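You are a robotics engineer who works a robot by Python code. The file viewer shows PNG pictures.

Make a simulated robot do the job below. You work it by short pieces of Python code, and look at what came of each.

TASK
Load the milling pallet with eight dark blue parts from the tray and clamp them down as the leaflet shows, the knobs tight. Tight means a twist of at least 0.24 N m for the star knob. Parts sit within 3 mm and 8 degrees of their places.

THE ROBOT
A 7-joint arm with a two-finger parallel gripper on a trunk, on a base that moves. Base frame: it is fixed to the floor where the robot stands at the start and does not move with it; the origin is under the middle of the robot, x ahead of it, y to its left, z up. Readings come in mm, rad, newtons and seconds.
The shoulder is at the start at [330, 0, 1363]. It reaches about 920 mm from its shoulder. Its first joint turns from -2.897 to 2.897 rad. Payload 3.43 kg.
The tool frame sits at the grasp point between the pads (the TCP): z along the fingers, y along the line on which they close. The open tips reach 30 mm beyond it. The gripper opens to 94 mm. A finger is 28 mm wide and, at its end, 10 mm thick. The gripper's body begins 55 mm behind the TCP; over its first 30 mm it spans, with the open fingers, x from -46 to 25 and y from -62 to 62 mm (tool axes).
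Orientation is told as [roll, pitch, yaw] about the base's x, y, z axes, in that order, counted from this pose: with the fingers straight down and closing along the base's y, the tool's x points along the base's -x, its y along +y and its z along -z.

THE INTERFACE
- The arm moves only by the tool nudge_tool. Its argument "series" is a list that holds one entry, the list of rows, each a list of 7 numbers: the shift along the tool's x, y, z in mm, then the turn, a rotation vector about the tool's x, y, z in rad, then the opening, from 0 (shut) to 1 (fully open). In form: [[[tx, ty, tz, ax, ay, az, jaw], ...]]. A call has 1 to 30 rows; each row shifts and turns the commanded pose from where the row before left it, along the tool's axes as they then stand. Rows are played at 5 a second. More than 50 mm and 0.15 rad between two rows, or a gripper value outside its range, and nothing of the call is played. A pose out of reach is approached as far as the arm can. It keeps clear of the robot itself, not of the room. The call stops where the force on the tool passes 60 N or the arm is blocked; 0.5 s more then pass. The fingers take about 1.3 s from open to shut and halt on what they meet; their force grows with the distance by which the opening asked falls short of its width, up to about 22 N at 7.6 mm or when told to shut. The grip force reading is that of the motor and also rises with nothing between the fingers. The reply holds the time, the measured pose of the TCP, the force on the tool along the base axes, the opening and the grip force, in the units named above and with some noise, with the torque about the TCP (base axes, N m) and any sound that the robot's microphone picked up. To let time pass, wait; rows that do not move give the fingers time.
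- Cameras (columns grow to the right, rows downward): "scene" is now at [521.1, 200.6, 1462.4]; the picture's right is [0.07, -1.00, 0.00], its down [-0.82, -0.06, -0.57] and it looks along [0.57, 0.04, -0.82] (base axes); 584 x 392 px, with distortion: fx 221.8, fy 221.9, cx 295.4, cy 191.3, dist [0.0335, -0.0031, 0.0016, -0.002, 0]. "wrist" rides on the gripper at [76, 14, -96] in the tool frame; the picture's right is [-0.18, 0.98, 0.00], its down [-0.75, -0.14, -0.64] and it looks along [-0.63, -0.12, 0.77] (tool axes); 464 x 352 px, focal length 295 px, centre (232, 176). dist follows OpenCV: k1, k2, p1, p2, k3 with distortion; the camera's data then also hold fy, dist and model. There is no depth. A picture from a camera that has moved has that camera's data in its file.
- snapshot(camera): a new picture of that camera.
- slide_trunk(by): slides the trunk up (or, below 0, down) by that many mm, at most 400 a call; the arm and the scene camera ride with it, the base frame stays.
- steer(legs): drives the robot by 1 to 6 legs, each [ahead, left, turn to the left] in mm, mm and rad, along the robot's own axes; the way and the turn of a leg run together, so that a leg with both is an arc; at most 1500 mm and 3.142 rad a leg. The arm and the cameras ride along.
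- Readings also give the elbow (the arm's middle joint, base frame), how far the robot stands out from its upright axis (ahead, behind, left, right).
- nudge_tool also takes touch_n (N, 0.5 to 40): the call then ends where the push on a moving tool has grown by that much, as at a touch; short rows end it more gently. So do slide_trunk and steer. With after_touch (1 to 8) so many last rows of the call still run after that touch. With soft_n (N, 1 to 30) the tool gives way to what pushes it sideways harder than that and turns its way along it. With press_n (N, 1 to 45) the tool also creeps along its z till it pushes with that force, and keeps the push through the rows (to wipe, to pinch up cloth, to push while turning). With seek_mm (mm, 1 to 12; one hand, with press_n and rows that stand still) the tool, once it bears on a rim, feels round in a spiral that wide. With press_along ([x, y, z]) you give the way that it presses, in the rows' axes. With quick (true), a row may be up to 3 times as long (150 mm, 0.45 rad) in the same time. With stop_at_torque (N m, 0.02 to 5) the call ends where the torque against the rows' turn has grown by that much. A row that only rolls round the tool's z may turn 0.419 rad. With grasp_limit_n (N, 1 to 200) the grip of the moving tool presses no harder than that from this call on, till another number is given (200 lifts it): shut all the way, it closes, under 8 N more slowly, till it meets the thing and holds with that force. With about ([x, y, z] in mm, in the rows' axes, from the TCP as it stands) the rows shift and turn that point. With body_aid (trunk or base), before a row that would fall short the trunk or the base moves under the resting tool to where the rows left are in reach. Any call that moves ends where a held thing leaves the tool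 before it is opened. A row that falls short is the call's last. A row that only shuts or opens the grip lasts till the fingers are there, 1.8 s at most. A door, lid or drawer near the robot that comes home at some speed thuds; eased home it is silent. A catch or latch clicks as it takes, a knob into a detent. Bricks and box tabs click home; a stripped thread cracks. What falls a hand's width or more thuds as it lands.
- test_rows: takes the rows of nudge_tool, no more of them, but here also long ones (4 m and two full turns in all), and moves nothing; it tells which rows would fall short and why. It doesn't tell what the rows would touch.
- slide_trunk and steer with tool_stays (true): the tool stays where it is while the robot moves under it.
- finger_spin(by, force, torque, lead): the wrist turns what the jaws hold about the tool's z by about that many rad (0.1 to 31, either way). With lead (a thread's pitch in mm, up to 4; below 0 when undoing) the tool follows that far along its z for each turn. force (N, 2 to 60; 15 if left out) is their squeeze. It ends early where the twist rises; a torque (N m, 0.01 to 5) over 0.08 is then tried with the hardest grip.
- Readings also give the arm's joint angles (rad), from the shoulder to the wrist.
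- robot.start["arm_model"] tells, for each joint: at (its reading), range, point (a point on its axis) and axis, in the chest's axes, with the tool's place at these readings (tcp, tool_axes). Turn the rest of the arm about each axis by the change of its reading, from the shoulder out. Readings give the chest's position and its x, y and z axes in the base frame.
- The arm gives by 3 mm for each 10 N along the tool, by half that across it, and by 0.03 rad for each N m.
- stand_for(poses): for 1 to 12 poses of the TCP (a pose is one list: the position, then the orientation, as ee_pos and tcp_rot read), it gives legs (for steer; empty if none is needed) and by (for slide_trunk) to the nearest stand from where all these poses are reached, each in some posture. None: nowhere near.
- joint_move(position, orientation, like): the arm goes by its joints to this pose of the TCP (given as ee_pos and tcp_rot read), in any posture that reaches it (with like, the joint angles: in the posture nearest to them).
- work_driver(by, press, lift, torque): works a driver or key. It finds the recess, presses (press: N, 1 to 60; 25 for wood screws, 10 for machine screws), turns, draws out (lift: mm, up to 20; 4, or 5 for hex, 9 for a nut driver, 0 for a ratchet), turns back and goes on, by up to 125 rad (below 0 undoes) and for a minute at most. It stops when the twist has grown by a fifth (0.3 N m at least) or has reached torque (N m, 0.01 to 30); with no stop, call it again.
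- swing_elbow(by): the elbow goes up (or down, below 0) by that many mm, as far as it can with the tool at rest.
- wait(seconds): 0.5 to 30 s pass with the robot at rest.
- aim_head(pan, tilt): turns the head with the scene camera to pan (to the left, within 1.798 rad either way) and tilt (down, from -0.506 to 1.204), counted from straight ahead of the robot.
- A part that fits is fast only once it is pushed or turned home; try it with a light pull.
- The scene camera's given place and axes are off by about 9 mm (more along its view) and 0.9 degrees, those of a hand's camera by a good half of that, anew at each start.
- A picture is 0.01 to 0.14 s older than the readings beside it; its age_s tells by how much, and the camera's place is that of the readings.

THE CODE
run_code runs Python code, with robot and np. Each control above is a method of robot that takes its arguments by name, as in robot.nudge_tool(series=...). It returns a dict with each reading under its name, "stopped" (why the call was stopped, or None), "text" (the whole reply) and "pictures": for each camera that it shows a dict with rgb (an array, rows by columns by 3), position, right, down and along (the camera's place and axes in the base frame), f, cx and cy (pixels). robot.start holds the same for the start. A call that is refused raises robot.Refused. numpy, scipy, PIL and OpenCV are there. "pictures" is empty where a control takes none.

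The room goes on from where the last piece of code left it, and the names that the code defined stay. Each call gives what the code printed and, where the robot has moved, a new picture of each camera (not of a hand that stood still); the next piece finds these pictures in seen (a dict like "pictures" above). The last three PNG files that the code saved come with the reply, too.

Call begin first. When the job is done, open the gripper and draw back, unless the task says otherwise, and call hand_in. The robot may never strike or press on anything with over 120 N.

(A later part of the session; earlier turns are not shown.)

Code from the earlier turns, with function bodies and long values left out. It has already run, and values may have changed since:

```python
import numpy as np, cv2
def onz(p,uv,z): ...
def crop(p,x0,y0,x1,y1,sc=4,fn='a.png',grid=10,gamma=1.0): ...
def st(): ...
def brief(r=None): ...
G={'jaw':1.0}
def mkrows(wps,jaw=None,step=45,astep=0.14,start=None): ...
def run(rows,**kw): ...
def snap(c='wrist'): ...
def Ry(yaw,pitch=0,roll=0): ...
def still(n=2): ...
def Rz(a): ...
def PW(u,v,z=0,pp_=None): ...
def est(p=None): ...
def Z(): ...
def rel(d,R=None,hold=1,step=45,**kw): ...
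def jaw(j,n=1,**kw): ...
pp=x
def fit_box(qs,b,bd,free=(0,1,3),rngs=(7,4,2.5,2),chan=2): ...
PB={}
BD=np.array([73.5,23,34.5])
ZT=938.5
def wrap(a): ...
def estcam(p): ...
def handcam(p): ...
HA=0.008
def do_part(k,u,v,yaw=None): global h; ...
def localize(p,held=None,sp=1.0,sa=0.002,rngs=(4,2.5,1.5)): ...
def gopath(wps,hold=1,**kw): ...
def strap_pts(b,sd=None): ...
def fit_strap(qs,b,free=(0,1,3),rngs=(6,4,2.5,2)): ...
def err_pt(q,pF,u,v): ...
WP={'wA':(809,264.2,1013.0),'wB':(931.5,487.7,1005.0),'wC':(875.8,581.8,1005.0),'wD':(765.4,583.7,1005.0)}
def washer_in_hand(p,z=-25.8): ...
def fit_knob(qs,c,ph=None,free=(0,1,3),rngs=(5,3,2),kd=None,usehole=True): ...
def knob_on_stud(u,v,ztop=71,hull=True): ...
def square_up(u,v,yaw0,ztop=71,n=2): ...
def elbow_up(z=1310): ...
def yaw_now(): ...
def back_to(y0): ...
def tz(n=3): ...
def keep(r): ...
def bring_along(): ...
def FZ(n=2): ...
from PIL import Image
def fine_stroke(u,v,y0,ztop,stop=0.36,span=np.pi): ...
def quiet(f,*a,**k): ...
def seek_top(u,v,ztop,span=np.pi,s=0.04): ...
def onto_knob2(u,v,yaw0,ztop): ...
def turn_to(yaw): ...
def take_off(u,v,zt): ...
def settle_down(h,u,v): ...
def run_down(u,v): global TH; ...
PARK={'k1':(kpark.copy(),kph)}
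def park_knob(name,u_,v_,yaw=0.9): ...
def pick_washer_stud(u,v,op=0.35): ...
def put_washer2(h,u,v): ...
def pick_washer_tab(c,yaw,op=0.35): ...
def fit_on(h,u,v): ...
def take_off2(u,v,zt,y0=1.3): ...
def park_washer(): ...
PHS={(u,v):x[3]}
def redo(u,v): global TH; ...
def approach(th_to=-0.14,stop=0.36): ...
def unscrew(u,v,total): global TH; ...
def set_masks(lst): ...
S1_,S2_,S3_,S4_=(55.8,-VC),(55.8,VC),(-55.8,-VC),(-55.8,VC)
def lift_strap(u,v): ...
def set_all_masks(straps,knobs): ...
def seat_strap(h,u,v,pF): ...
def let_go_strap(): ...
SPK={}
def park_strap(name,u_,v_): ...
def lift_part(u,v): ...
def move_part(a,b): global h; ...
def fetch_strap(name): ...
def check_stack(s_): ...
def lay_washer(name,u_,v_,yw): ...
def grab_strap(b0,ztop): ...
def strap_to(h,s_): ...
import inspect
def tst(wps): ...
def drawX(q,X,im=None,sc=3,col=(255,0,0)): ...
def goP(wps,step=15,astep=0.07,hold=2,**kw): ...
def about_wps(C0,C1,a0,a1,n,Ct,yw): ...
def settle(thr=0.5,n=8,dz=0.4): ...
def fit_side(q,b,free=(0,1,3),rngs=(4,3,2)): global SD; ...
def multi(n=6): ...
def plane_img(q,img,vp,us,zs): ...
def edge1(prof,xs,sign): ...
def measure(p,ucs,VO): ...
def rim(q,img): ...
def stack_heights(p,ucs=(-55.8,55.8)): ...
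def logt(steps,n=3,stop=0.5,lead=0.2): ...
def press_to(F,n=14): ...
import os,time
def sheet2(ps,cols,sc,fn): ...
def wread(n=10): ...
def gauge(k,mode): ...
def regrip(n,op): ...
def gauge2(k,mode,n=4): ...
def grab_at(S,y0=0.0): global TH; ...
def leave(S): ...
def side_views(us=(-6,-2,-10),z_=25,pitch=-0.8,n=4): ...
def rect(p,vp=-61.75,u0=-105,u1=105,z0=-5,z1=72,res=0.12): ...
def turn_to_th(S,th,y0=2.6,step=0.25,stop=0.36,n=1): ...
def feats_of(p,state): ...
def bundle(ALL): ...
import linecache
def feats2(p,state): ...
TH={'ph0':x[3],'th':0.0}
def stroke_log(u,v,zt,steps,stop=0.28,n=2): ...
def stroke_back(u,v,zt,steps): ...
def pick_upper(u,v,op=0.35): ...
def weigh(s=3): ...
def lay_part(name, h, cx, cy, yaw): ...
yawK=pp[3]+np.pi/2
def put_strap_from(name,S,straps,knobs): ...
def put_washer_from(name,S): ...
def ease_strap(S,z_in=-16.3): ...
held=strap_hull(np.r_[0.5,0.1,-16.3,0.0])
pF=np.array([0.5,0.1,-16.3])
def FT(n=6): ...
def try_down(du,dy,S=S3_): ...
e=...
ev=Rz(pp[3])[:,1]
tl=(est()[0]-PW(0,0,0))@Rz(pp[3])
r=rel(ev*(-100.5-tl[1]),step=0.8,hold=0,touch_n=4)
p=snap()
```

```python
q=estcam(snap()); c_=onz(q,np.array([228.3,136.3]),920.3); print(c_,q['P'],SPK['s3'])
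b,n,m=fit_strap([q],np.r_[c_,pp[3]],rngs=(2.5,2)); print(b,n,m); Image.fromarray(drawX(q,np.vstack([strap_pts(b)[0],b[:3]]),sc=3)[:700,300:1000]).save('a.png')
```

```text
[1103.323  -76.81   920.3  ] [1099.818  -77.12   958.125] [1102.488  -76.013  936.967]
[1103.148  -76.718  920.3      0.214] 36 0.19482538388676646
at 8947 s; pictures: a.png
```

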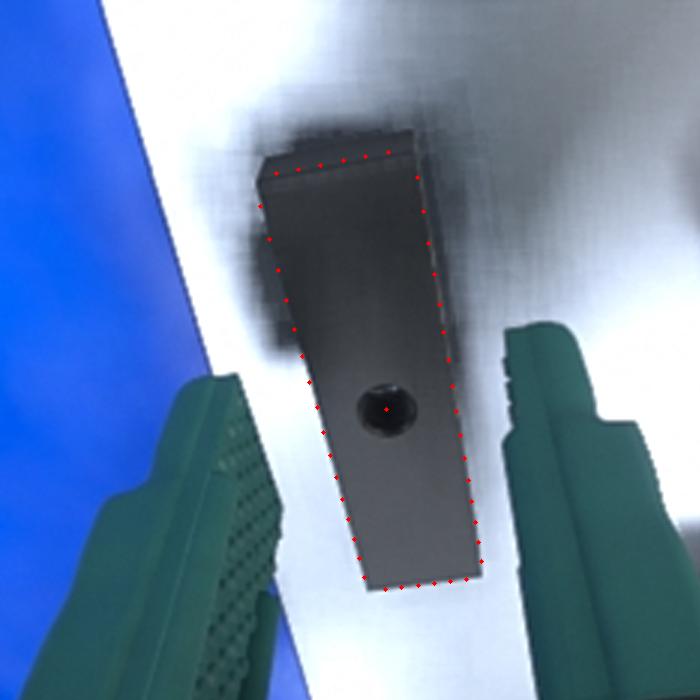

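```python
def grab_here(b,ztop=920.3):
    q=estcam(snap()); run(mkrows([(np.r_[b[:2],ztop+35],Ry(b[3]-0.008))],start=(q['P'],q['R']),step=10)+[Z()]*3)
    q=estcam(snap()); b,n,m=fit_strap([q],b,rngs=(2.5,2)); d=np.r_[b[:2],ztop+15.0]-q['P']; print(b,n,round(m,2),d); assert np.abs(d[:2]).max()<3
    r=rel(d,hold=0,step=4,touch_n=3); assert not r.get('stopped')
    still(2); zt_=ztop-est()[0][2]; jaw(0.0); still(3); assert 20<st()['width']<26
    rel([0,0,6],step=3,hold=0); keep(robot.wait(seconds=1)); rel([0,0,10],step=5,hold=2); p=snap()
    hb,n,m=fit_strap([handcam(p)],[0,0,zt_,0.004],free=(0,1),rngs=(4,2.5,2)); print('in hand',hb,n,round(m,2))
    return dict(hb=hb,pF=[hb[0]-0.3,0.1,zt_])
hs=grab_here(b); e=quiet(strap_to,hs,S3_); print('strap',e); assert e[2]<40
quiet(let_go_strap); set_all_masks([S1_,S2_,S3_,S4_],[S2_,S4_]); put_washer_from('w1',S3_); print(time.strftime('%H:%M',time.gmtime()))
```

```text
[1103.602  -75.821  920.3      0.213] 38 0.1 [ -1.252   0.5   -20.367]
in hand [  0.296   0.013 -15.17    0.004] 16 0.2
STOPPED: stopped in row 15: the force on the tool changed by as much as was asked; the commanded po
strap [ 0.353 -0.186 37.209]
STOPPED: stopped in row 10: the force on the tool changed by as much as was asked; the commanded po
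STOPPED: stopped in row 4: the force on the tool changed by as much as was asked; the commanded pos
STOPPED: stopped in row 6: the force on the tool changed by as much as was asked; the commanded pos
STOPPED: stopped in row 5: the force on the tool changed by as much as was asked; the commanded pos
washer False
Traceback (most recent call last):
  File "code307", line 10, in <module>
    quiet(let_go_strap); set_all_masks([S1_,S2_,S3_,S4_],[S2_,S4_]); put_washer_from('w1',S3_); print(time.strftime('%H:%M',time.gmtime()))
                                                                     ~~~~~~~~~~~~~~~^^^^^^^^^^
  File "code297", line 5, in put_washer_from
    elbow_up(); hw=quiet(pick_washer_tab,WP[name],yawK); rel([0,0,100],step=15,hold=0); elbow_up(); ok=quiet(put_washer2,hw,*S); print('washer',ok); assert ok
                                                                                                                                                            ^^
AssertionError
at 9003 s; pictures: scene, wrist
```

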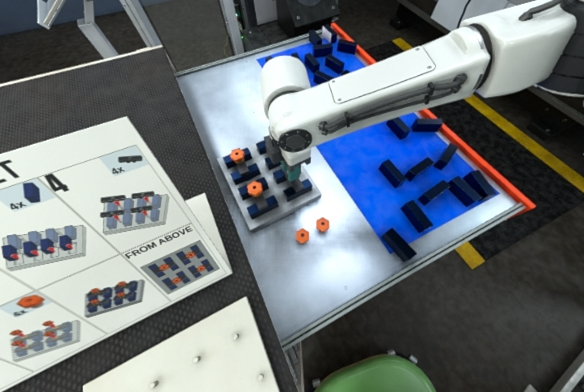

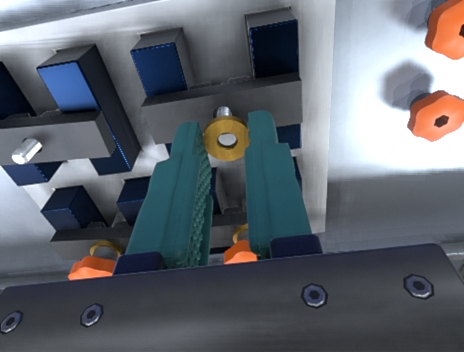

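```python
p=snap(); hw={'x0':washer_in_hand(p,z=-25.5)}; ok=put_washer2(hw,*S3_); print(ok)
```

```text
washer [ -1.574   0.414 -25.5  ] 18 0.44 hole [ -1.902  -0.035 -25.5     4.437] 32 0.24
 low [ 1.299  0.124 61.215] 53 0.29
 low [-1.104  0.121 59.736] 51 0.27
 low [ 0.208 -0.41  60.311] 50 0.22
STOPPED: stopped in row 5: the force on the tool changed by as much as was asked; the commanded pos
 end [ 0.496 -0.227 54.261] 51 0.3 [0.1, -0.2, -0.5] 21.9
 low [ 0.184 -0.071 60.079] 53 0.26
STOPPED: stopped in row 12: the force on the tool changed by as much as was asked; the commanded po
 end [ 0.198  0.262 40.781] 46 0.21 [-1.2, -0.4, 1.9] 21.9
washer on pallet [ 0.681  1.894 38.36 ] 32 0.16
True
at 9015 s; pictures: scene, wrist, a.png
```

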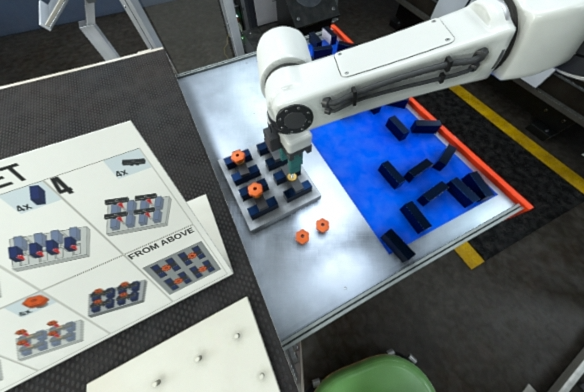

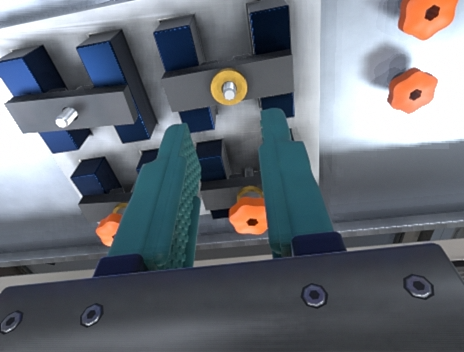

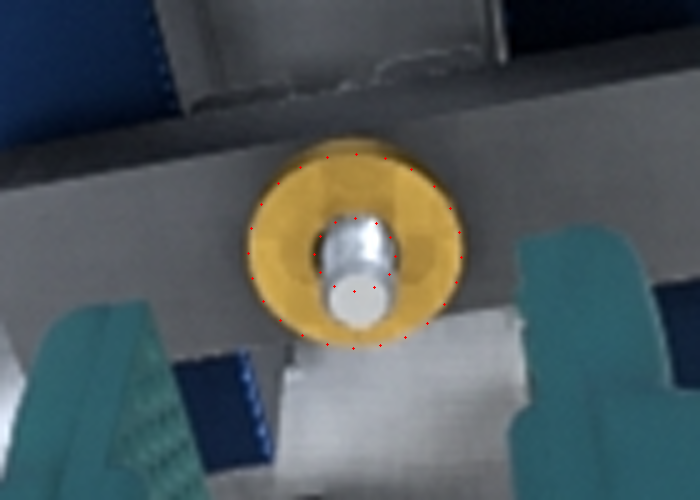

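```python
elbow_up(); h=quiet(pick_knob_tab,PARK['k4'][0],yawK,ph=PARK['k4'][1]); u,v=S3_; ok=quiet(fit_on,h,u,v); print(ok); assert ok
zt=quiet(run_down,u,v); print(zt,TH)
lg,zt=fine_stroke(u,v,2.8,zt,stop=0.36,span=1.4); print(TH, yaw_now())
```

```text
STOPPED: stopped in row 10: the force on the tool changed by as much as was asked; the commanded po
True
68.18774637453481 {'ph0': np.float64(0.7424427443855235), 'th': np.float64(23.91890910584426)}
knob top [-0.186 -0.321 68.616] bottom 42.12 phase 0.996 63 0.44 | tool [-0.479 -0.669 83.953] yaw 3.021 29 0.23
knob top [-0.118 -0.248 68.529] bottom 42.03 phase 0.968 61 0.37 | tool [ 0.098  0.553 84.852] yaw 3.086 28 0.22
  23.98:0.07 24.04:0.06 24.16:0.06 24.28:0.09 24.34:0.08 24.40:0.11 24.46:0.07 24.58:0.06 24.70:0.09 24.76:0.14 24.82:0.18 24.85:0.19 24.88:0.24 24.91:0.26 24.94:0.26 24.97:0.32 25.00:0.33 25.03:0.36
  side 2.1 Fz 0.6
{'ph0': np.float64(0.7424427443855235), 'th': np.float64(25.030266226285715)} 1.923
at 9145 s; pictures: scene, wrist
```

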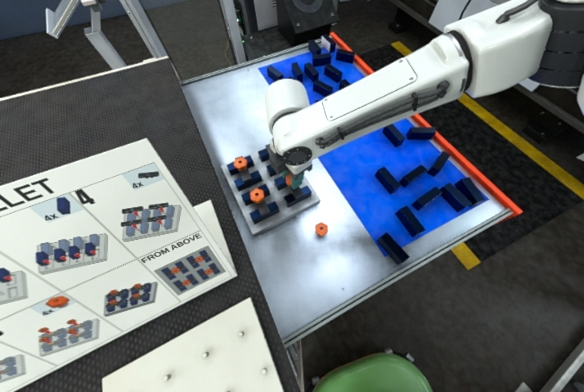

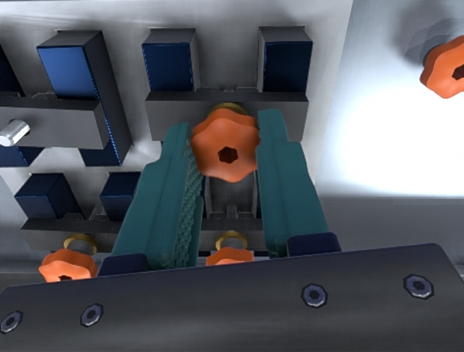

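```python
jaw(0.5); still(2); rel([0,0,25],step=10,hold=0); rel([0,0,40],hold=1); elbow_up()
h=quiet(unscrew,*S3_,25.03); quiet(park_knob,'k4',-195,0,yaw=yawK); set_all_masks([S1_,S2_,S3_,S4_],[S2_,S4_]); elbow_up()
hw=quiet(pick_washer_stud,*S3_); rel([0,0,22],step=10,hold=0); quiet(lay_washer,'w1',40,-150,yawK); print(WP['w1'])
hs=quiet(lift_strap3,*S3_); print(hs['tl'],hs['hb']); set_all_masks([S1_,S2_,S4_],[S2_,S4_]); quiet(park_strap,'s3',-190,-140); print(SPK['s3'])
```

```text
STOPPED: it has come off its thread and is still held
STOPPED: stopped in row 13: the force on the tool changed by as much as was asked; the commanded po
STOPPED: stopped in row 8: the force on the tool changed by as much as was asked; the commanded pos
STOPPED: stopped in row 10: the force on the tool changed by as much as was asked; the commanded po
(np.float64(1327.8230312064886), np.float64(-39.89618961574905), np.float64(904.2))
[-0.029 -0.772 53.772] [  1.023   0.131 -15.772   0.004]
STOPPED: stopped in row 14: the force on the tool changed by as much as was asked; the commanded po
[1101.27   -77.37   935.112]
at 9331 s; pictures: scene, wrist
```

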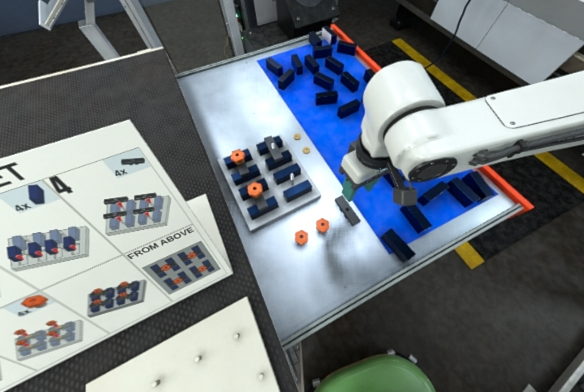

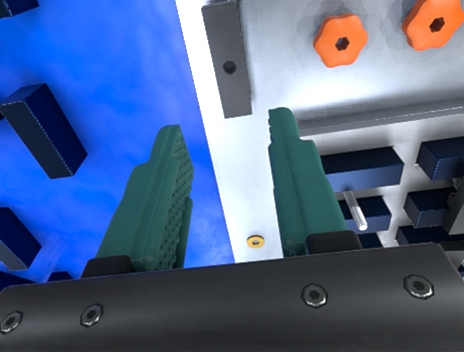

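```python
hs=quiet(lift_strap3,*S1_); print(hs['tl'],hs['hb']); set_all_masks([S2_,S4_],[S2_,S4_]); quiet(park_strap,'s1',-60,-150); print(SPK['s1'])
s_=''.join(linecache.getlines('code208')); s_=s_[:s_.index('h=lift_part(85.8')].replace('step=20,hold=0); return h','step=8,hold=0); return h').replace("assert 22.3<h['w']<24.8","assert 22.3<h['w']<24.8; assert abs(st()['wrist_force'][2])<4"); exec(s_)
```

```text
[-0.134  0.929 55.647] [  0.905   0.023 -17.647   0.004]
STOPPED: stopped in row 15: the force on the tool changed by as much as was asked; the commanded po
[1230.858  -61.185  937.359]
at 9363 s; pictures: scene, wrist
```

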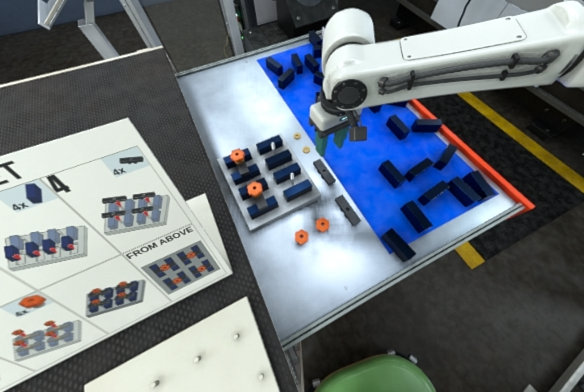

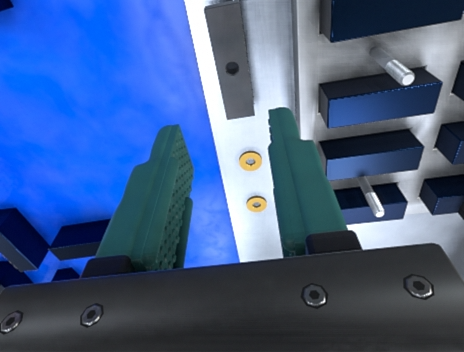

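```python
gopath([(PW(-25.9,-72,118),yawK)],hold=1); elbow_up(); W0=weigh(); h=lift_part(-25.9,-49.9); W1=weigh(2); print('H',W1-W0,h['w'])
c_=PW(25,-240,0); lay_part('H2',h,c_[0],c_[1],yawK)
gopath([(PW(25.9,-150,118),yawK),(PW(25.9,-72,118),yawK)],hold=1); W0=weigh(); h=lift_part(25.9,-49.9); W1=weigh(2); print('E',W1-W0,h['w'])
c_=PW(-35,-240,0); lay_part('E3',h,c_[0],c_[1],yawK)
```

```text
tool [ 0.348 -0.068 63.358] 80 0.16
 grip 23.4 [-1.4, 0.1, 0.6]
 gripped at [-0.134  0.111 34.977]
H [-0.01  0.03 -1.32] 23.4
STOPPED: stopped in row 8: the force on the tool changed by as much as was asked; the commanded pos
H2 laid [1330.89  -131.957  948.465] [-0.3  2.   4.1]
 tool [ 0.332  0.608 63.693] 68 0.16
 grip 23.7 [0.5, 0.6, 0.2]
 gripped at [ 0.006 -0.342 34.721]
E [-0.03  0.03 -1.52] 23.7
STOPPED: stopped in row 8: the force on the tool changed by as much as was asked; the commanded pos
E3 laid [1271.455 -145.994  948.702] [-0.4 -0.7  4.4]
at 9424 s; pictures: scene, wrist
```

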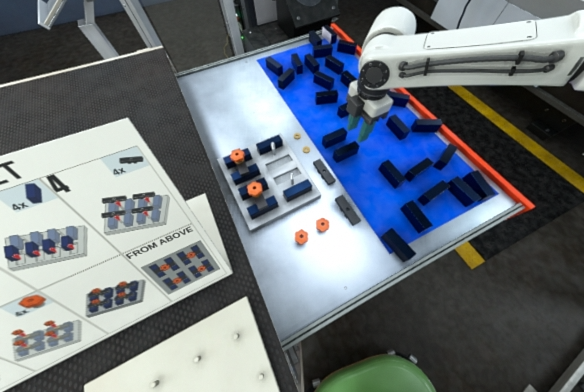

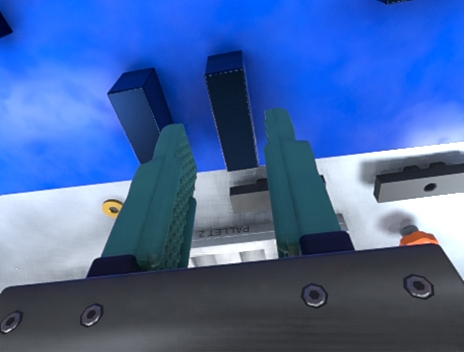

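```python
def weigh_part(k,secs=10,n=2):
    b=PB[k][:4].copy(); b[2]=ZT; yaw=b[3]
    while yaw<-0.3: yaw+=np.pi
    while yaw>2.85: yaw-=np.pi
    P,_=est(); G['jaw']=0.6
    gopath([((P[0],P[1],max(P[2],1015)),yaw_now()),((b[0],b[1],max(P[2],1015)),yaw),((b[0],b[1],ZT+52),yaw)],hold=2); elbow_up()
    q=estcam(snap()); x,n_,m=fit_box([q],b,BD,rngs=(6,4,2.5,2)); b=x[:4]; assert n_>18 and m<0.8,(n_,m)
    PB[k][:4]=b; yaw2=yaw+wrap(4*(b[3]-yaw))/4-HA; op=0.36; G['jaw']=op
    run(mkrows([(np.r_[b[:2],ZT+36],Ry(yaw2))],start=(q['P'],q['R']),step=10)+[Z()]*4)
    r=rel([0,0,-30],hold=0,step=5,touch_n=3); assert not r.get('stopped'); out=[]
    for i in range(n):
        still(1); W0=weigh(secs); jaw(0.0); still(3); w=st()['width']; rel([0,0,6],step=2,hold=1); W1=weigh(secs)
        rel([0,0,-9],step=1,hold=0,touch_n=2.5); Fb=settle(thr=0.3); jaw(op); still(2); out.append((round((W0-W1)[2],3),w))
    rel([0,0,50],step=15,hold=0); print(k,out)
for k in('E3','H2'): weigh_part(k)
```

```text
STOPPED: stopped in row 9: the force on the tool changed by as much as was asked; the commanded pos
settled 2 [-0.5 -0.5  1.4] [1272.2 -144.5  945.6]
STOPPED: stopped in row 8: the force on the tool changed by as much as was asked; the commanded pos
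settled 2 [ 0.8 -0.6  0.8] [1271.7 -146.1  944.7]
E3 [(np.float64(1.6), 23.7), (np.float64(1.74), 23.5)]
STOPPED: stopped in row 9: the force on the tool changed by as much as was asked; the commanded pos
settled 1 [0.6 0.1 1.7] [1332.2 -133.   943.8]
STOPPED: stopped in row 9: the force on the tool changed by as much as was asked; the commanded pos
settled 2 [-0.2 -0.1  2. ] [1334.4 -133.9  942.6]
H2 [(np.float64(1.76), 23.5), (np.float64(1.66), 23.5)]
at 9553 s; pictures: scene, wrist
```

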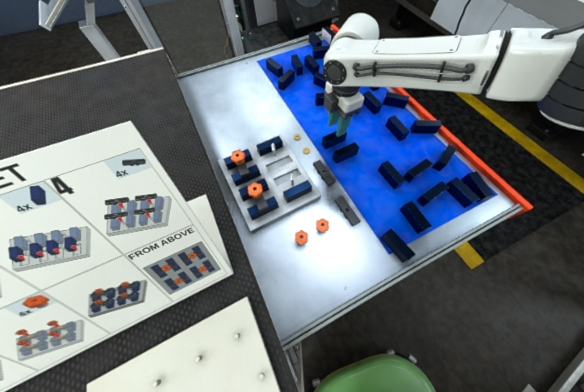

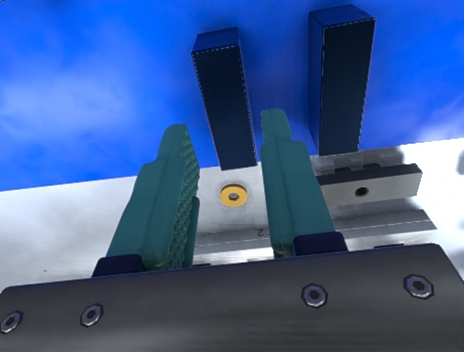

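```python
def do_part2(k,u,v):
    P_,_=est()
    if P_[2]<1035: rel([0,0,1040-P_[2]],step=20,hold=0)
    yk=PB[k][3]
    while yk<-0.3: yk+=np.pi
    while yk>2.85: yk-=np.pi
    im,ok=do_part(k,u,v,yaw=yk); elbow_up(); return im,ok
im1,ok=do_part2('H2',25.9,-49.9); print(ok); assert ok
im2,ok=do_part2('E3',-25.9,-49.9); print(ok); assert ok
G['jaw']=0.9; gopath([(PW(-20,-55,115),pp[3]),(PW(-20,-55,105),pp[3])],hold=3); p=snap(); crop(p,60,0,400,260,4,'a.png',grid=0,gamma=0.7)
```

```text
part H2 [1332.968 -132.665  938.5      1.768] 27 0.21 corr [2.671 0.435] -0.0007010826528572878
grip 23.6 21.6 [-1.1, -0.1, -0.7] [1337.183 -153.8    947.059]
t 9561.6 pos [1337.5, -151.2, 1037.0] rot [0.004, 0.001, 1.771] F [-0.1, -0.2, -0.7] T [-0.03, -0.02, 0.0] w 23.6 g 22.0 q [0.773, 1.443, -1.77, 1.497, 1.457, -1.367, -1.025] elb [1035.6, -294.3, 1314.4]
in hand [21.918  0.247 -9.309  0.008] 8 0.12
 high [ 1.295 -0.933 71.641] 88 0.23 [-0.331  0.238 -1.168]
 low [-0.68  -1.802  7.889] -0.0003 59 0.12 [-0.107 -0.171 -0.092]
 low [-0.281  0.817  3.945] -0.0006 57 0.14 [ 0.33  -0.102 -0.835]
 low [ 0.087 -0.393  4.86 ] -0.0005 56 0.15 [ 0.025 -0.335 -0.743]
STOPPED: stopped in row 5: the force on the tool changed by as much as was asked; the commanded pos
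 end [ 0.831 -0.807  0.035] 0.0013 56 0.11 [-0.6, -0.3, -1.3]
NOTE: the tool went since the first touch: [-1.2, 0.7, -9.0]
STOPPED: stopped in row 5: it sank and bears again, or is held from two sides; the commanded pose i
 seek [-0.166 -0.119 -8.937] -0.0021 46 0.2 [-0.3, 0.2, -0.8] [ 0.175  0.322 -0.558] stopped in row 5: it sank and bears again, or is held from two sides; the commanded pose is now the measured one
True
part E3 [1272.639 -145.343  938.5      1.746] 31 0.27 corr [-0.062 -1.794] -0.010737937162217603
grip 23.5 22.1 [-0.7, -0.4, -0.4] [1275.756 -167.646  948.068]
t 9582.7 pos [1275.6, -166.6, 1041.0] rot [0.003, 0.001, 1.748] F [0.2, 0.3, -2.7] T [-0.05, 0.0, -0.02] w 23.5 g 22.0 q [0.951, 1.452, -1.789, 1.778, 1.408, -1.388, -0.899] elb [987.9, -340.7, 1311.9]
in hand [ 22.904   0.361 -10.318   0.008] 9 0.14
 high [-0.335  1.764 70.288] 99 0.18 [-0.178  0.085 -0.595]
 low [ 1.155 -1.441  7.757] -0.0023 64 0.19 [ 0.012 -0.264 -0.616]
 low [-0.546 -0.514  3.802] -0.0022 60 0.16 [ 0.025  0.237 -0.705]
 low [0.161 0.28  4.016] -0.0025 61 0.18 [ 0.892  0.726 -0.71 ]
STOPPED: stopped in row 5: the force on the tool changed by as much as was asked; the commanded pos
 end [ 0.562  0.839 -0.631] -0.0022 56 0.15 [-0.5, -0.6, -1.7]
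NOTE: the tool went since the first touch: [-0.2, 0.0, -8.2]
STOPPED: stopped in row 5: it sank and bears again, or is held from two sides; the commanded pose i
 seek [ -0.039  -0.447 -10.23 ] 0.0105 48 0.08 [-0.4, -0.3, -1.5] [ 0.395  0.366 -0.88 ] stopped in row 5: it sank and bears again, or is held from two sides; the commanded pose is now the measured one
True
at 9599 s; pictures: scene, wrist, a.png
```

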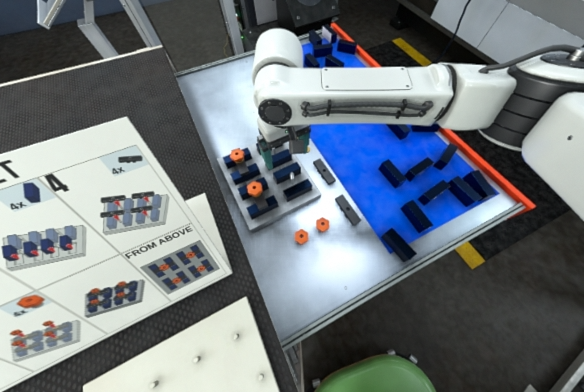

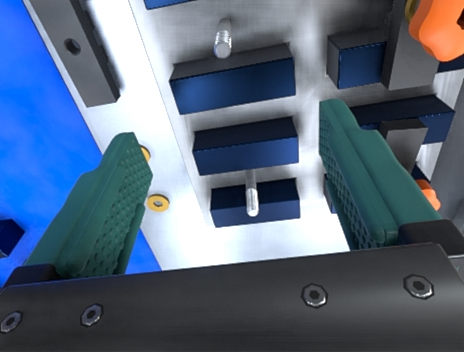

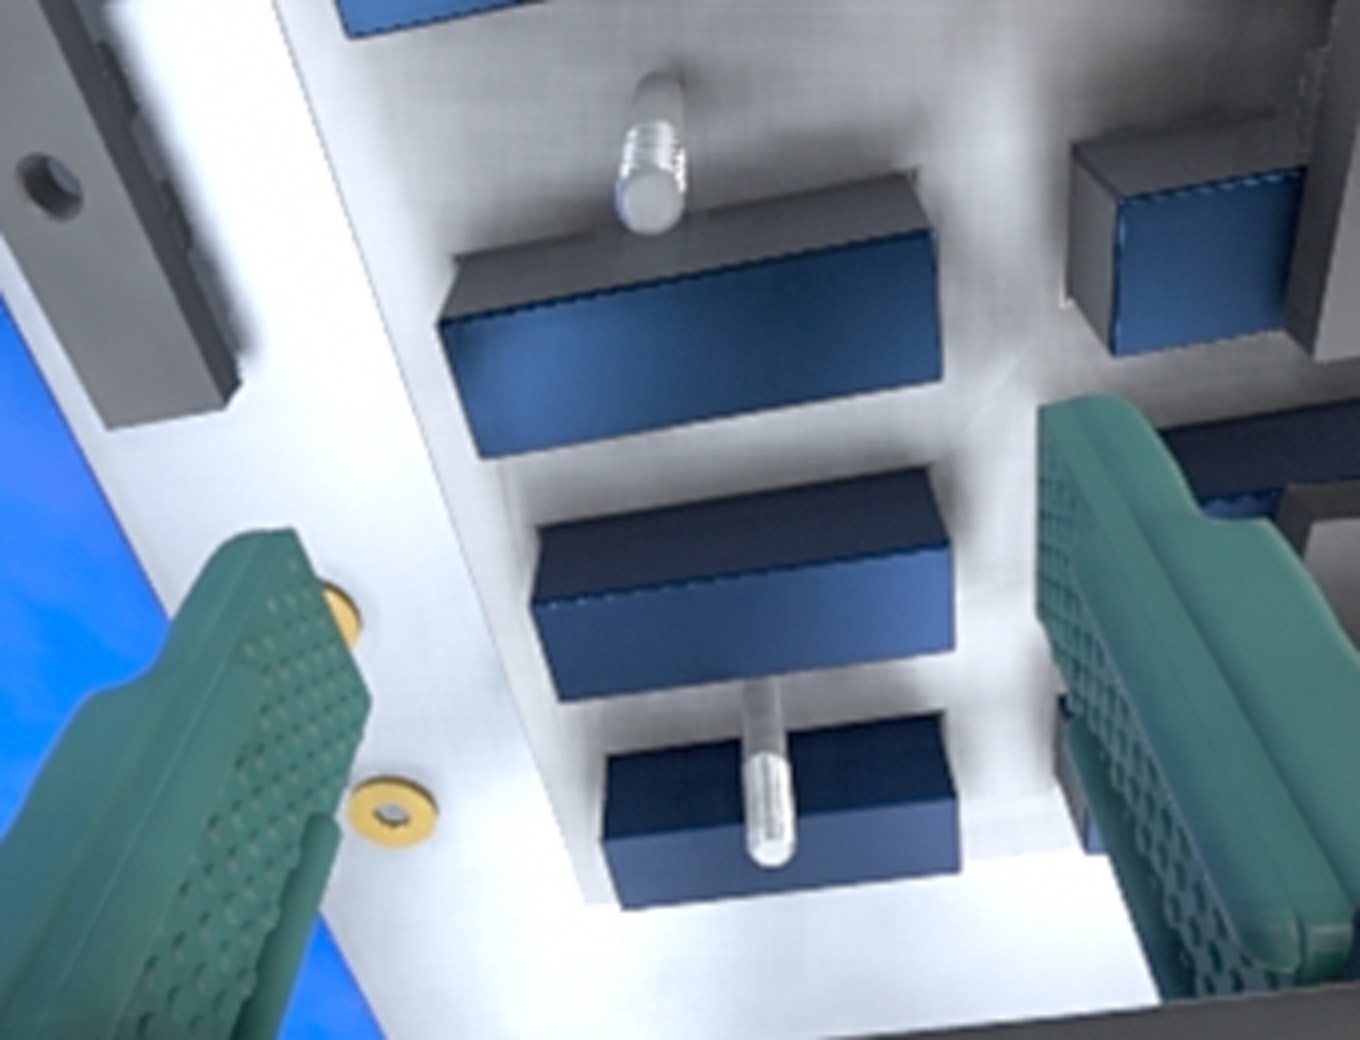

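```python
def put_strap_from(name,S,straps,knobs):
    G['jaw']=0.42; P_,_=est(); zs_=PW(0,0,120)[2]; c=SPK[name]
    gopath([((P_[0],P_[1],max(P_[2],zs_)),yaw_now()),(np.r_[c[:2],zs_],pp[3]),(np.r_[c[:2],920.3+50],pp[3])],hold=3); elbow_up()
    q=estcam(snap()); b,n,m=fit_strap([q],np.r_[c[:2],920.3,pp[3]],rngs=(3.5,2.5,2)); print(b,n,m); assert n>22 and np.abs(b[:2]-c[:2]).max()<4
    hs=grab_here(b); e=quiet(strap_to,hs,S); print('strap',e); assert e[2]<40
    quiet(let_go_strap); set_all_masks(straps,knobs)
put_strap_from('s1',S1_,[S1_,S2_,S4_],[S2_,S4_]); put_strap_from('s3',S3_,[S1_,S2_,S3_,S4_],[S2_,S4_])
```

```text
[1231.707  -60.816  920.3      0.202] 38 0.17209226365387192
[1231.928  -60.412  920.3      0.203] 42 0.16 [ -0.385  -0.618 -19.903]
in hand [  0.051   0.331 -14.657   0.004] 23 0.2
STOPPED: stopped in row 2: the force on the tool changed by as much as was asked; the commanded pos
STOPPED: stopped in row 15: the force on the tool changed by as much as was asked; the commanded po
strap [-0.036  0.35  38.985]
[1101.342  -77.049  920.3      0.207] 31 0.07935747608529992
[1102.053  -77.992  920.3      0.209] 38 0.17 [  1.632   0.52  -21.539]
in hand [  0.69    0.011 -14.335   0.004] 18 0.19
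STOPPED: stopped in row 13: the force on the tool changed by as much as was asked; the commanded po
STOPPED: stopped in row 4: the force on the tool changed by as much as was asked; the commanded pos
strap [ 0.381 -0.159 37.311]
at 9664 s; pictures: scene, wrist
```

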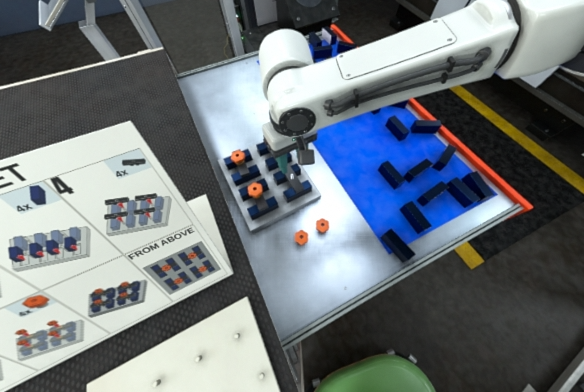

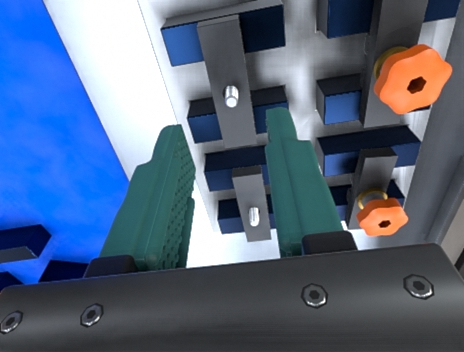

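```python
def put_washer_from(name,S):
    global hw
    elbow_up(); hw=quiet(pick_washer_tab,WP[name],yawK); rel([0,0,100],step=15,hold=0); elbow_up(); ok=quiet(put_washer2,hw,*S)
    for k in range(2):
        if ok: break
        hw={'x0':washer_in_hand(snap(),z=-25.5)}; ok=quiet(put_washer2,hw,*S)
    print('washer',ok); assert ok
put_washer_from('w1',S3_); put_washer_from('w2',S1_)
```

```text
STOPPED: stopped in row 10: the force on the tool changed by as much as was asked; the commanded po
STOPPED: stopped in row 6: the force on the tool changed by as much as was asked; the commanded pos
STOPPED: stopped in row 8: the force on the tool changed by as much as was asked; the commanded pos
washer True
STOPPED: stopped in row 9: the force on the tool changed by as much as was asked; the commanded pos
STOPPED: stopped in row 5: the force on the tool changed by as much as was asked; the commanded pos
STOPPED: stopped in row 12: the force on the tool changed by as much as was asked; the commanded po
washer True
at 9718 s; pictures: scene, wrist, a.png
```

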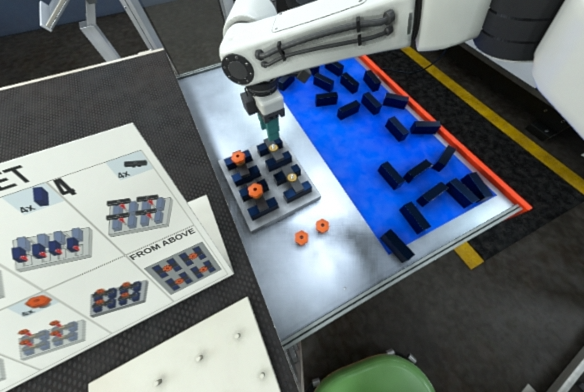

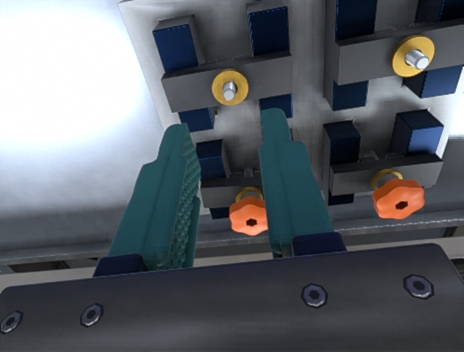

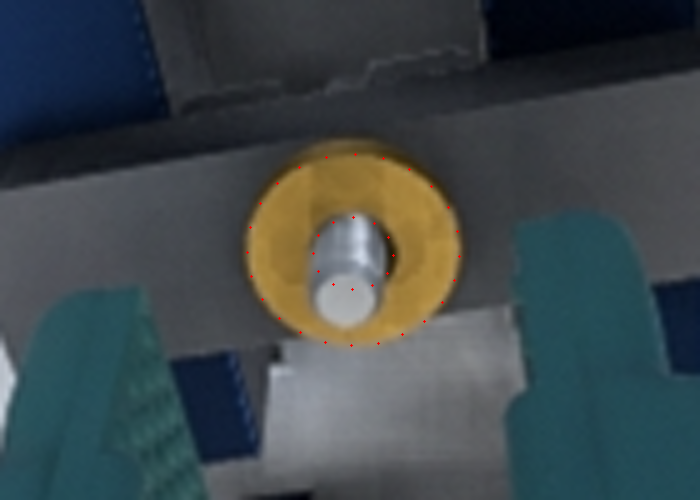

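```python
def knob_trial(name,S,ph=None):
    global h,zt
    elbow_up(); h=quiet(pick_knob_tab,PARK[name][0],yawK,ph=PARK[name][1] if ph is None else ph); u,v=S; ok=quiet(fit_on,h,u,v); print(ok); assert ok
    zt=quiet(run_down,u,v); lg,zt=fine_stroke(u,v,2.8,zt,stop=0.36,span=1.5); PHS[S]=(TH['ph0']-TH['th'])%(np.pi/3); print(TH,yaw_now(),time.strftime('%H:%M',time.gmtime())); return lg
lg=knob_trial('k4',S3_)
```

```text
STOPPED: stopped in row 7: the force on the tool changed by as much as was asked; the commanded pos
True
knob top [-0.087 -0.264 68.864] bottom 42.36 phase 0.139 65 0.57 | tool [ 1.171 -0.557 84.415] yaw -3.059 23 0.23
knob top [-0.07  -0.256 68.804] bottom 42.3 phase 0.129 61 0.53 | tool [-1.364 -0.27  84.924] yaw -3.006 22 0.14
  23.77:0.06 23.89:0.03 24.01:0.03 24.13:0.08 24.19:0.05 24.31:0.04 24.43:0.06 24.55:0.05 24.67:0.07 24.79:0.04 24.91:0.07 25.03:0.07 25.09:0.07 25.15:0.08
  side 1.4 Fz 0.6
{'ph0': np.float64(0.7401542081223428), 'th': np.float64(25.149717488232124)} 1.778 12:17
at 9860 s; pictures: scene, wrist
```

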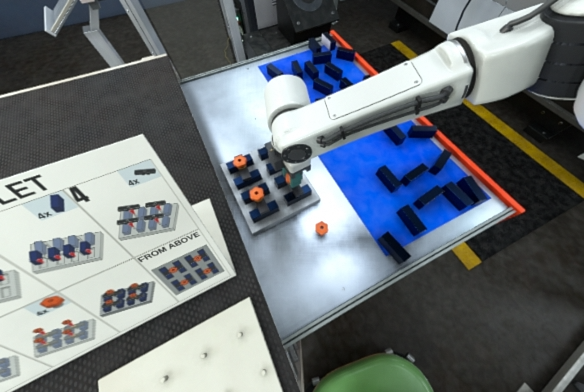

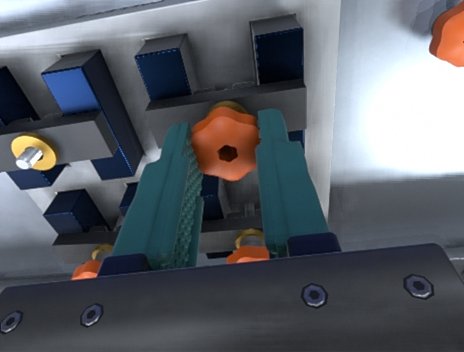

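```python
lg=logt([0.1]*15+[0.025]*36,n=2,stop=0.3); print(yaw_now(),tz(4)); leave(S3_); set_all_masks([S1_,S2_,S3_,S4_],[S2_,S3_,S4_])
lg=knob_trial('k1',S1_,ph=0.78)
```

```text
25.25:0.11(-1) 25.35:0.08(0) 25.45:0.10(0) 25.55:0.11(0) 25.65:0.12(0) 25.75:0.11(0) 25.85:0.14(0) 25.95:0.14(0) 26.05:0.17(0) 26.15:0.12(0) 26.25:0.11(0) 26.35:0.16(0) 26.45:0.17(0) 26.55:0.18(0) 26.65:0.19(0) 26.67:0.14(1) 26.70:0.18(1) 26.72:0.16(0) 26.75:0.16(0) 26.77:0.17(1) 26.80:0.20(0) 26.82:0.18(1) 26.85:0.17(0) 26.87:0.18(0) 26.90:0.21(0) 26.92:0.19(0) 26.95:0.17(0) 26.97:0.18(0) 27.00:0.20(0) 27.02:0.20(0) 27.05:0.21(0) 27.07:0.24(0) 27.10:0.21(0) 27.12:0.21(0) 27.15:0.54(0)
  side 4.6 w 30.6
-0.208 0.4925
left at 27.099 top 68.02
STOPPED: stopped in row 6: the force on the tool changed by as much as was asked; the commanded pos
True
knob top [-0.001 -0.001 68.152] bottom 41.65 phase 0.809 62 0.37 | tool [ 1.235  0.428 83.977] yaw 2.893 61 0.21
knob top [-0.009 -0.012 68.341] bottom 41.84 phase 0.812 62 0.38 | tool [-0.54   0.251 83.853] yaw 2.9 58 0.22
  24.13:0.07 24.19:0.09 24.25:0.10 24.31:0.12 24.37:0.07 24.49:0.07 24.61:0.08 24.67:0.07 24.79:0.20 24.82:0.20 24.85:0.23 24.88:0.24 24.91:0.26 24.94:0.30 24.97:0.31 25.00:0.32 25.03:0.34 25.06:0.35 25.09:0.41
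  side 3.9 Fz 0.0
{'ph0': np.float64(0.7354401740365967), 'th': np.float64(25.088972647489676)} 1.83 12:29
at 10048 s; pictures: scene, wrist
```

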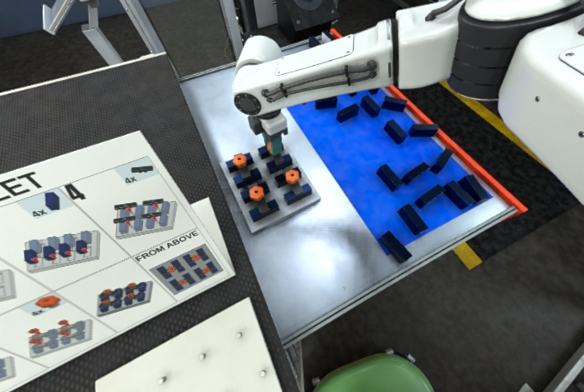

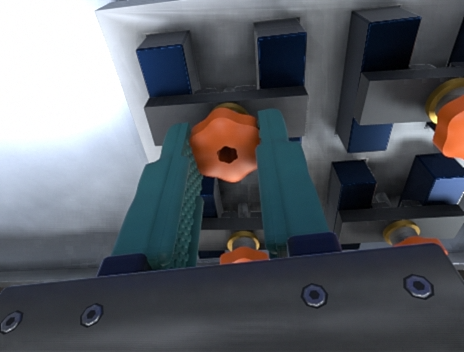

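```python
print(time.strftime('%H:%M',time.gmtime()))
jaw(0.5); still(2); rel([0,0,25],step=10,hold=0); rel([0,0,40],hold=1); elbow_up(); set_all_masks([S1_,S2_,S3_,S4_],[S1_,S2_,S3_,S4_])
h=quiet(unscrew,*S1_,25.09); quiet(park_knob,'k1',-195,-60,yaw=yawK); set_all_masks([S1_,S2_,S3_,S4_],[S2_,S3_,S4_]); elbow_up(); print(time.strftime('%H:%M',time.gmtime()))
h=quiet(unscrew,*S3_,27.10); quiet(park_knob,'k4',-195,0,yaw=yawK); set_all_masks([S1_,S2_,S3_,S4_],[S2_,S4_]); elbow_up(); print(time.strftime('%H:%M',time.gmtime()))
```

```text
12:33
Traceback (most recent call last):
  File "code184", line 10, in unscrew
    h=take_off2(u,v,zt); run([[0,0,-8,0,0,0,0.0]]*4+[Z()]); brief(); return h
  File "code171", line 11, in take_off2
    r=run([[0,0,-2,0,0,0,0.0]]*6+[Z()],touch_n=5); assert not r.get('stopped')
  File "code9", line 5, in run
    r=keep(robot.nudge_tool(series=[rows[i:i+30]],**kw))
  File "code109", line 10, in keep
    if 'left the tool' in r['stopped']: raise RuntimeError('DROPPED')
                                        ^^^^^^^^^^^^^^^^^^^^^^^^^^^^^
RuntimeError: DROPPED
at 10160 s; pictures: scene, wrist
```

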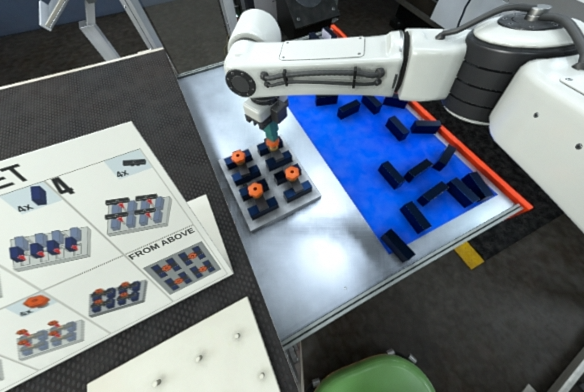

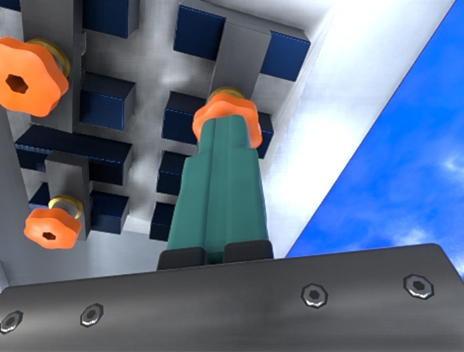

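```python
brief(); jaw(0.5); still(2); rel([0,0,10],step=5,hold=2); u,v=S1_; q,x,loc=knob_on_stud(u,v,72.8); print(yaw_now()); crop(q,150,40,320,200,5,'a.png',grid=0)
```

```text
t 10160.3 pos [1324.6, 59.2, 1030.7] rot [0.008, -0.002, -2.523] F [0.1, 0.4, 0.4] T [-0.03, 0.01, -0.02] w 0.0 g 17.1 q [0.442, 1.353, -1.691, 1.525, 1.351, -1.449, -2.655] elb [1086.9, -184.8, 1286.6]
knob top [-0.012  0.051 73.045] bottom 46.54 phase 0.671 60 0.28 | tool [ -0.106  -0.245 116.945] yaw -2.521 46 0.27
3.760185307179586
at 10163 s; pictures: scene, wrist, a.png
```

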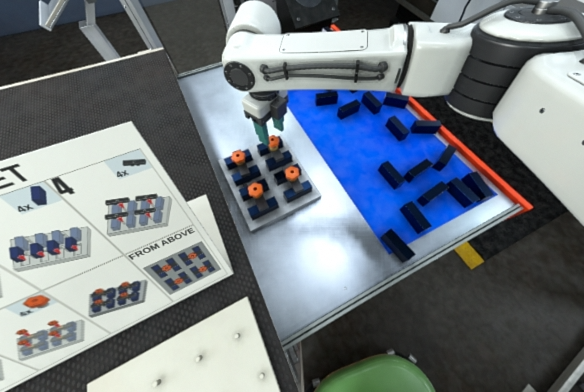

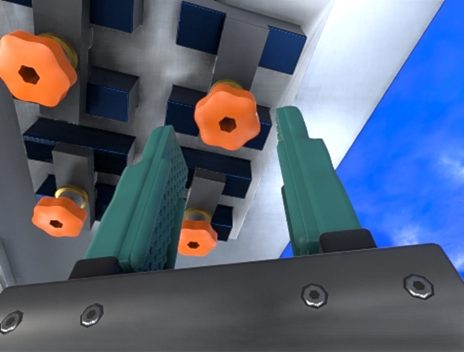

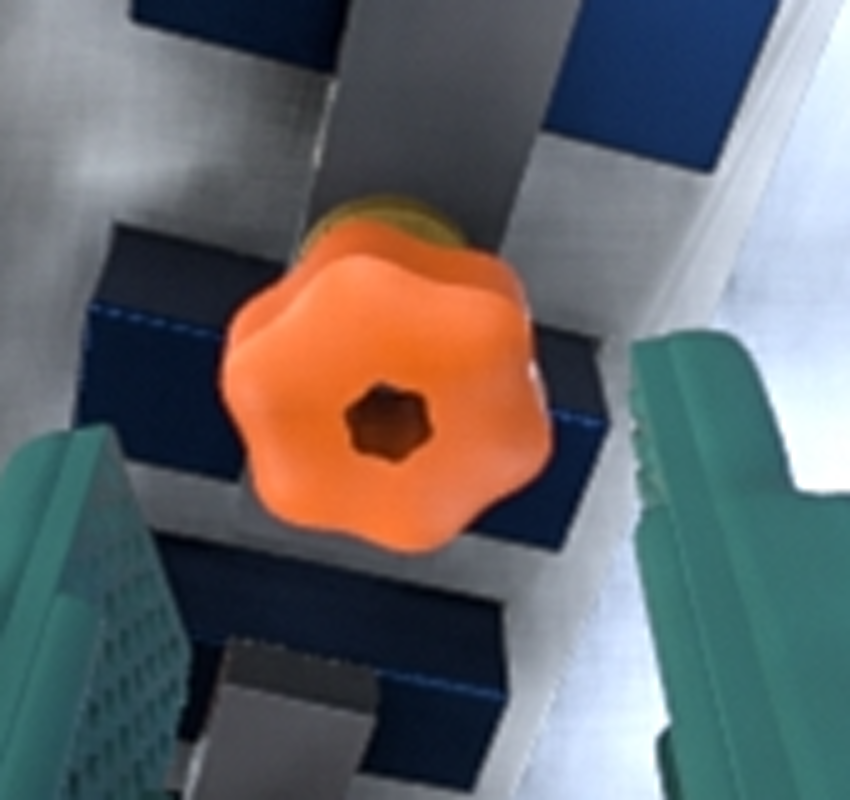

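```python
s_=inspect.getsource(take_off2).replace("    keep(robot.wait(seconds=2))\n","").replace("    keep(robot.wait(seconds=3))\n","").replace("lead=-1.25)","lead=-1.25,force=22)"); exec(s_)
turn_to(1.5); q,x,loc=quiet(onto_knob2,u,v,1.3,72.8); h=take_off2(u,v,72.6); run([[0,0,-8,0,0,0,0.0]]*4+[Z()])
quiet(park_knob,'k1',-195,-60,yaw=yawK); set_all_masks([S1_,S2_,S3_,S4_],[S2_,S3_,S4_]); elbow_up(); print(PARK['k1'],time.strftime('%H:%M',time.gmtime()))
h=quiet(unscrew,*S3_,27.10); quiet(park_knob,'k4',-195,0,yaw=yawK); set_all_masks([S1_,S2_,S3_,S4_],[S2_,S4_]); elbow_up(); print(PARK['k4'],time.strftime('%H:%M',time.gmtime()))
```

```text
knob top [ 0.028 -0.007 72.815] bottom 46.32 phase 0.684 61 0.31 | tool [ 0.087  0.711 88.515] yaw 1.722 40 0.33
knob top [ 0.04  -0.009 72.552] bottom 46.05 phase 0.68 61 0.26 | tool [ 0.298 -0.67  88.523] yaw 1.73 30 0.23
knob top [-0.204  0.052 72.658] bottom 46.16 phase 0.678 61 0.28 | tool [-0.54  -0.175 88.718] yaw 1.731 40 0.31
knob top [-0.124  0.032 72.5  ] bottom 46.0 phase 0.678 61 0.28 | tool [-0.433 -0.116 88.435] yaw 1.731 39 0.32
['head pan, tilt: [-0.3, 1.1]', 'fingers rolled: -6.004', 'strokes: 5']
Traceback (most recent call last):
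  File "code321", line 2, in <module>
    turn_to(1.5); q,x,loc=quiet(onto_knob2,u,v,1.3,72.8); h=take_off2(u,v,72.6); run([[0,0,-8,0,0,0,0.0]]*4+[Z()])
                                                            ~~~~~~~~~^^^^^^^^^^
TypeError: argument of type 'NoneType' is not iterable
at 10215 s; pictures: scene, wrist
```

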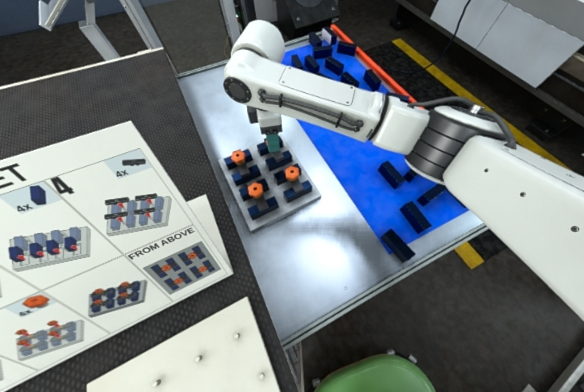

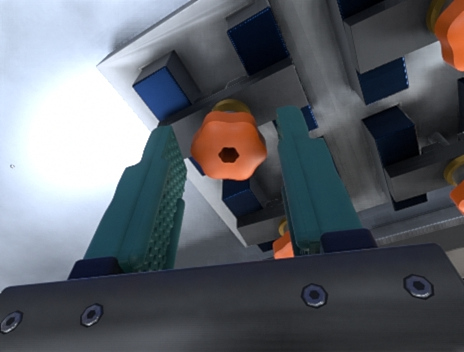

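```python
G['jaw']=0.5; elbow_up(); brief()
def take_off3(u,v,zt=72.6):
    jaw(0.5); back_to(0.3); q,x,loc=quiet(square_up,u,v,0.3,zt,n=3); zt_=loc[2]-(q['P'][2]-pp[2]); z0=q['P'][2]; print(loc,zt_)
    jaw(0.0); still(2); up=0
    for i in range(16):
        Fb,Tb,Pb=FZ(1); dz=0.9 if Fb[2]>-3 else 0.04
        run([[0,0,-dz,0,0,-0.17,0.0],Z()]); up+=dz
        if up>5.5: break
    Fb,Tb,Pb=FZ(1); p=snap(); x,n,m=fit_knob([handcam(p)],[0,0,zt_],0.0); print(i,up,Fb,'in hand',x[:4],n,round(m,2)); assert up>5.5 and abs(x[0])<1.6 and Fb[2]>-2
    r=run([[0,0,-2,0,0,0,0.0]]*5+[Z()],touch_n=5); assert not r.get('stopped'); return {'hx':x}
h=take_off3(u,v); run([[0,0,-8,0,0,0,0.0]]*4+[Z()]); brief()
quiet(park_knob,'k1',-195,-60,yaw=yawK); set_all_masks([S1_,S2_,S3_,S4_],[S2_,S3_,S4_]); elbow_up(); print(PARK['k1'])
```

```text
t 10216.7 pos [1324.2, 59.2, 1014.9] rot [-0.005, -0.006, 1.443] F [1.1, 0.6, 0.3] T [-0.02, -0.04, -0.01] w 47.0 g 0.1 q [0.429, 1.419, -1.806, 1.513, 1.426, -1.323, -0.326] elb [1091.9, -181.9, 1304.7]
[-0.02   0.061 72.129] -15.781354380837925
6 6.300000000000001 [ 0.   0.2 -0.4] in hand [  0.174   0.095 -15.781   0.972] 40 0.42
t 10232.7 pos [1325.2, 58.2, 1061.4] rot [0.003, 0.0, 1.894] F [-0.2, -0.1, 0.3] T [-0.01, 0.04, 0.03] w 32.3 g 21.7 q [0.44, 1.515, -1.772, 1.562, 1.52, -1.372, -0.766] elb [1096.9, -188.0, 1333.7]
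STOPPED: stopped in row 11: the force on the tool changed by as much as was asked; the commanded po
(array([1080.142,    3.789,  927.391]), np.float64(0.6084414251761254))
at 10248 s; pictures: scene, wrist
```

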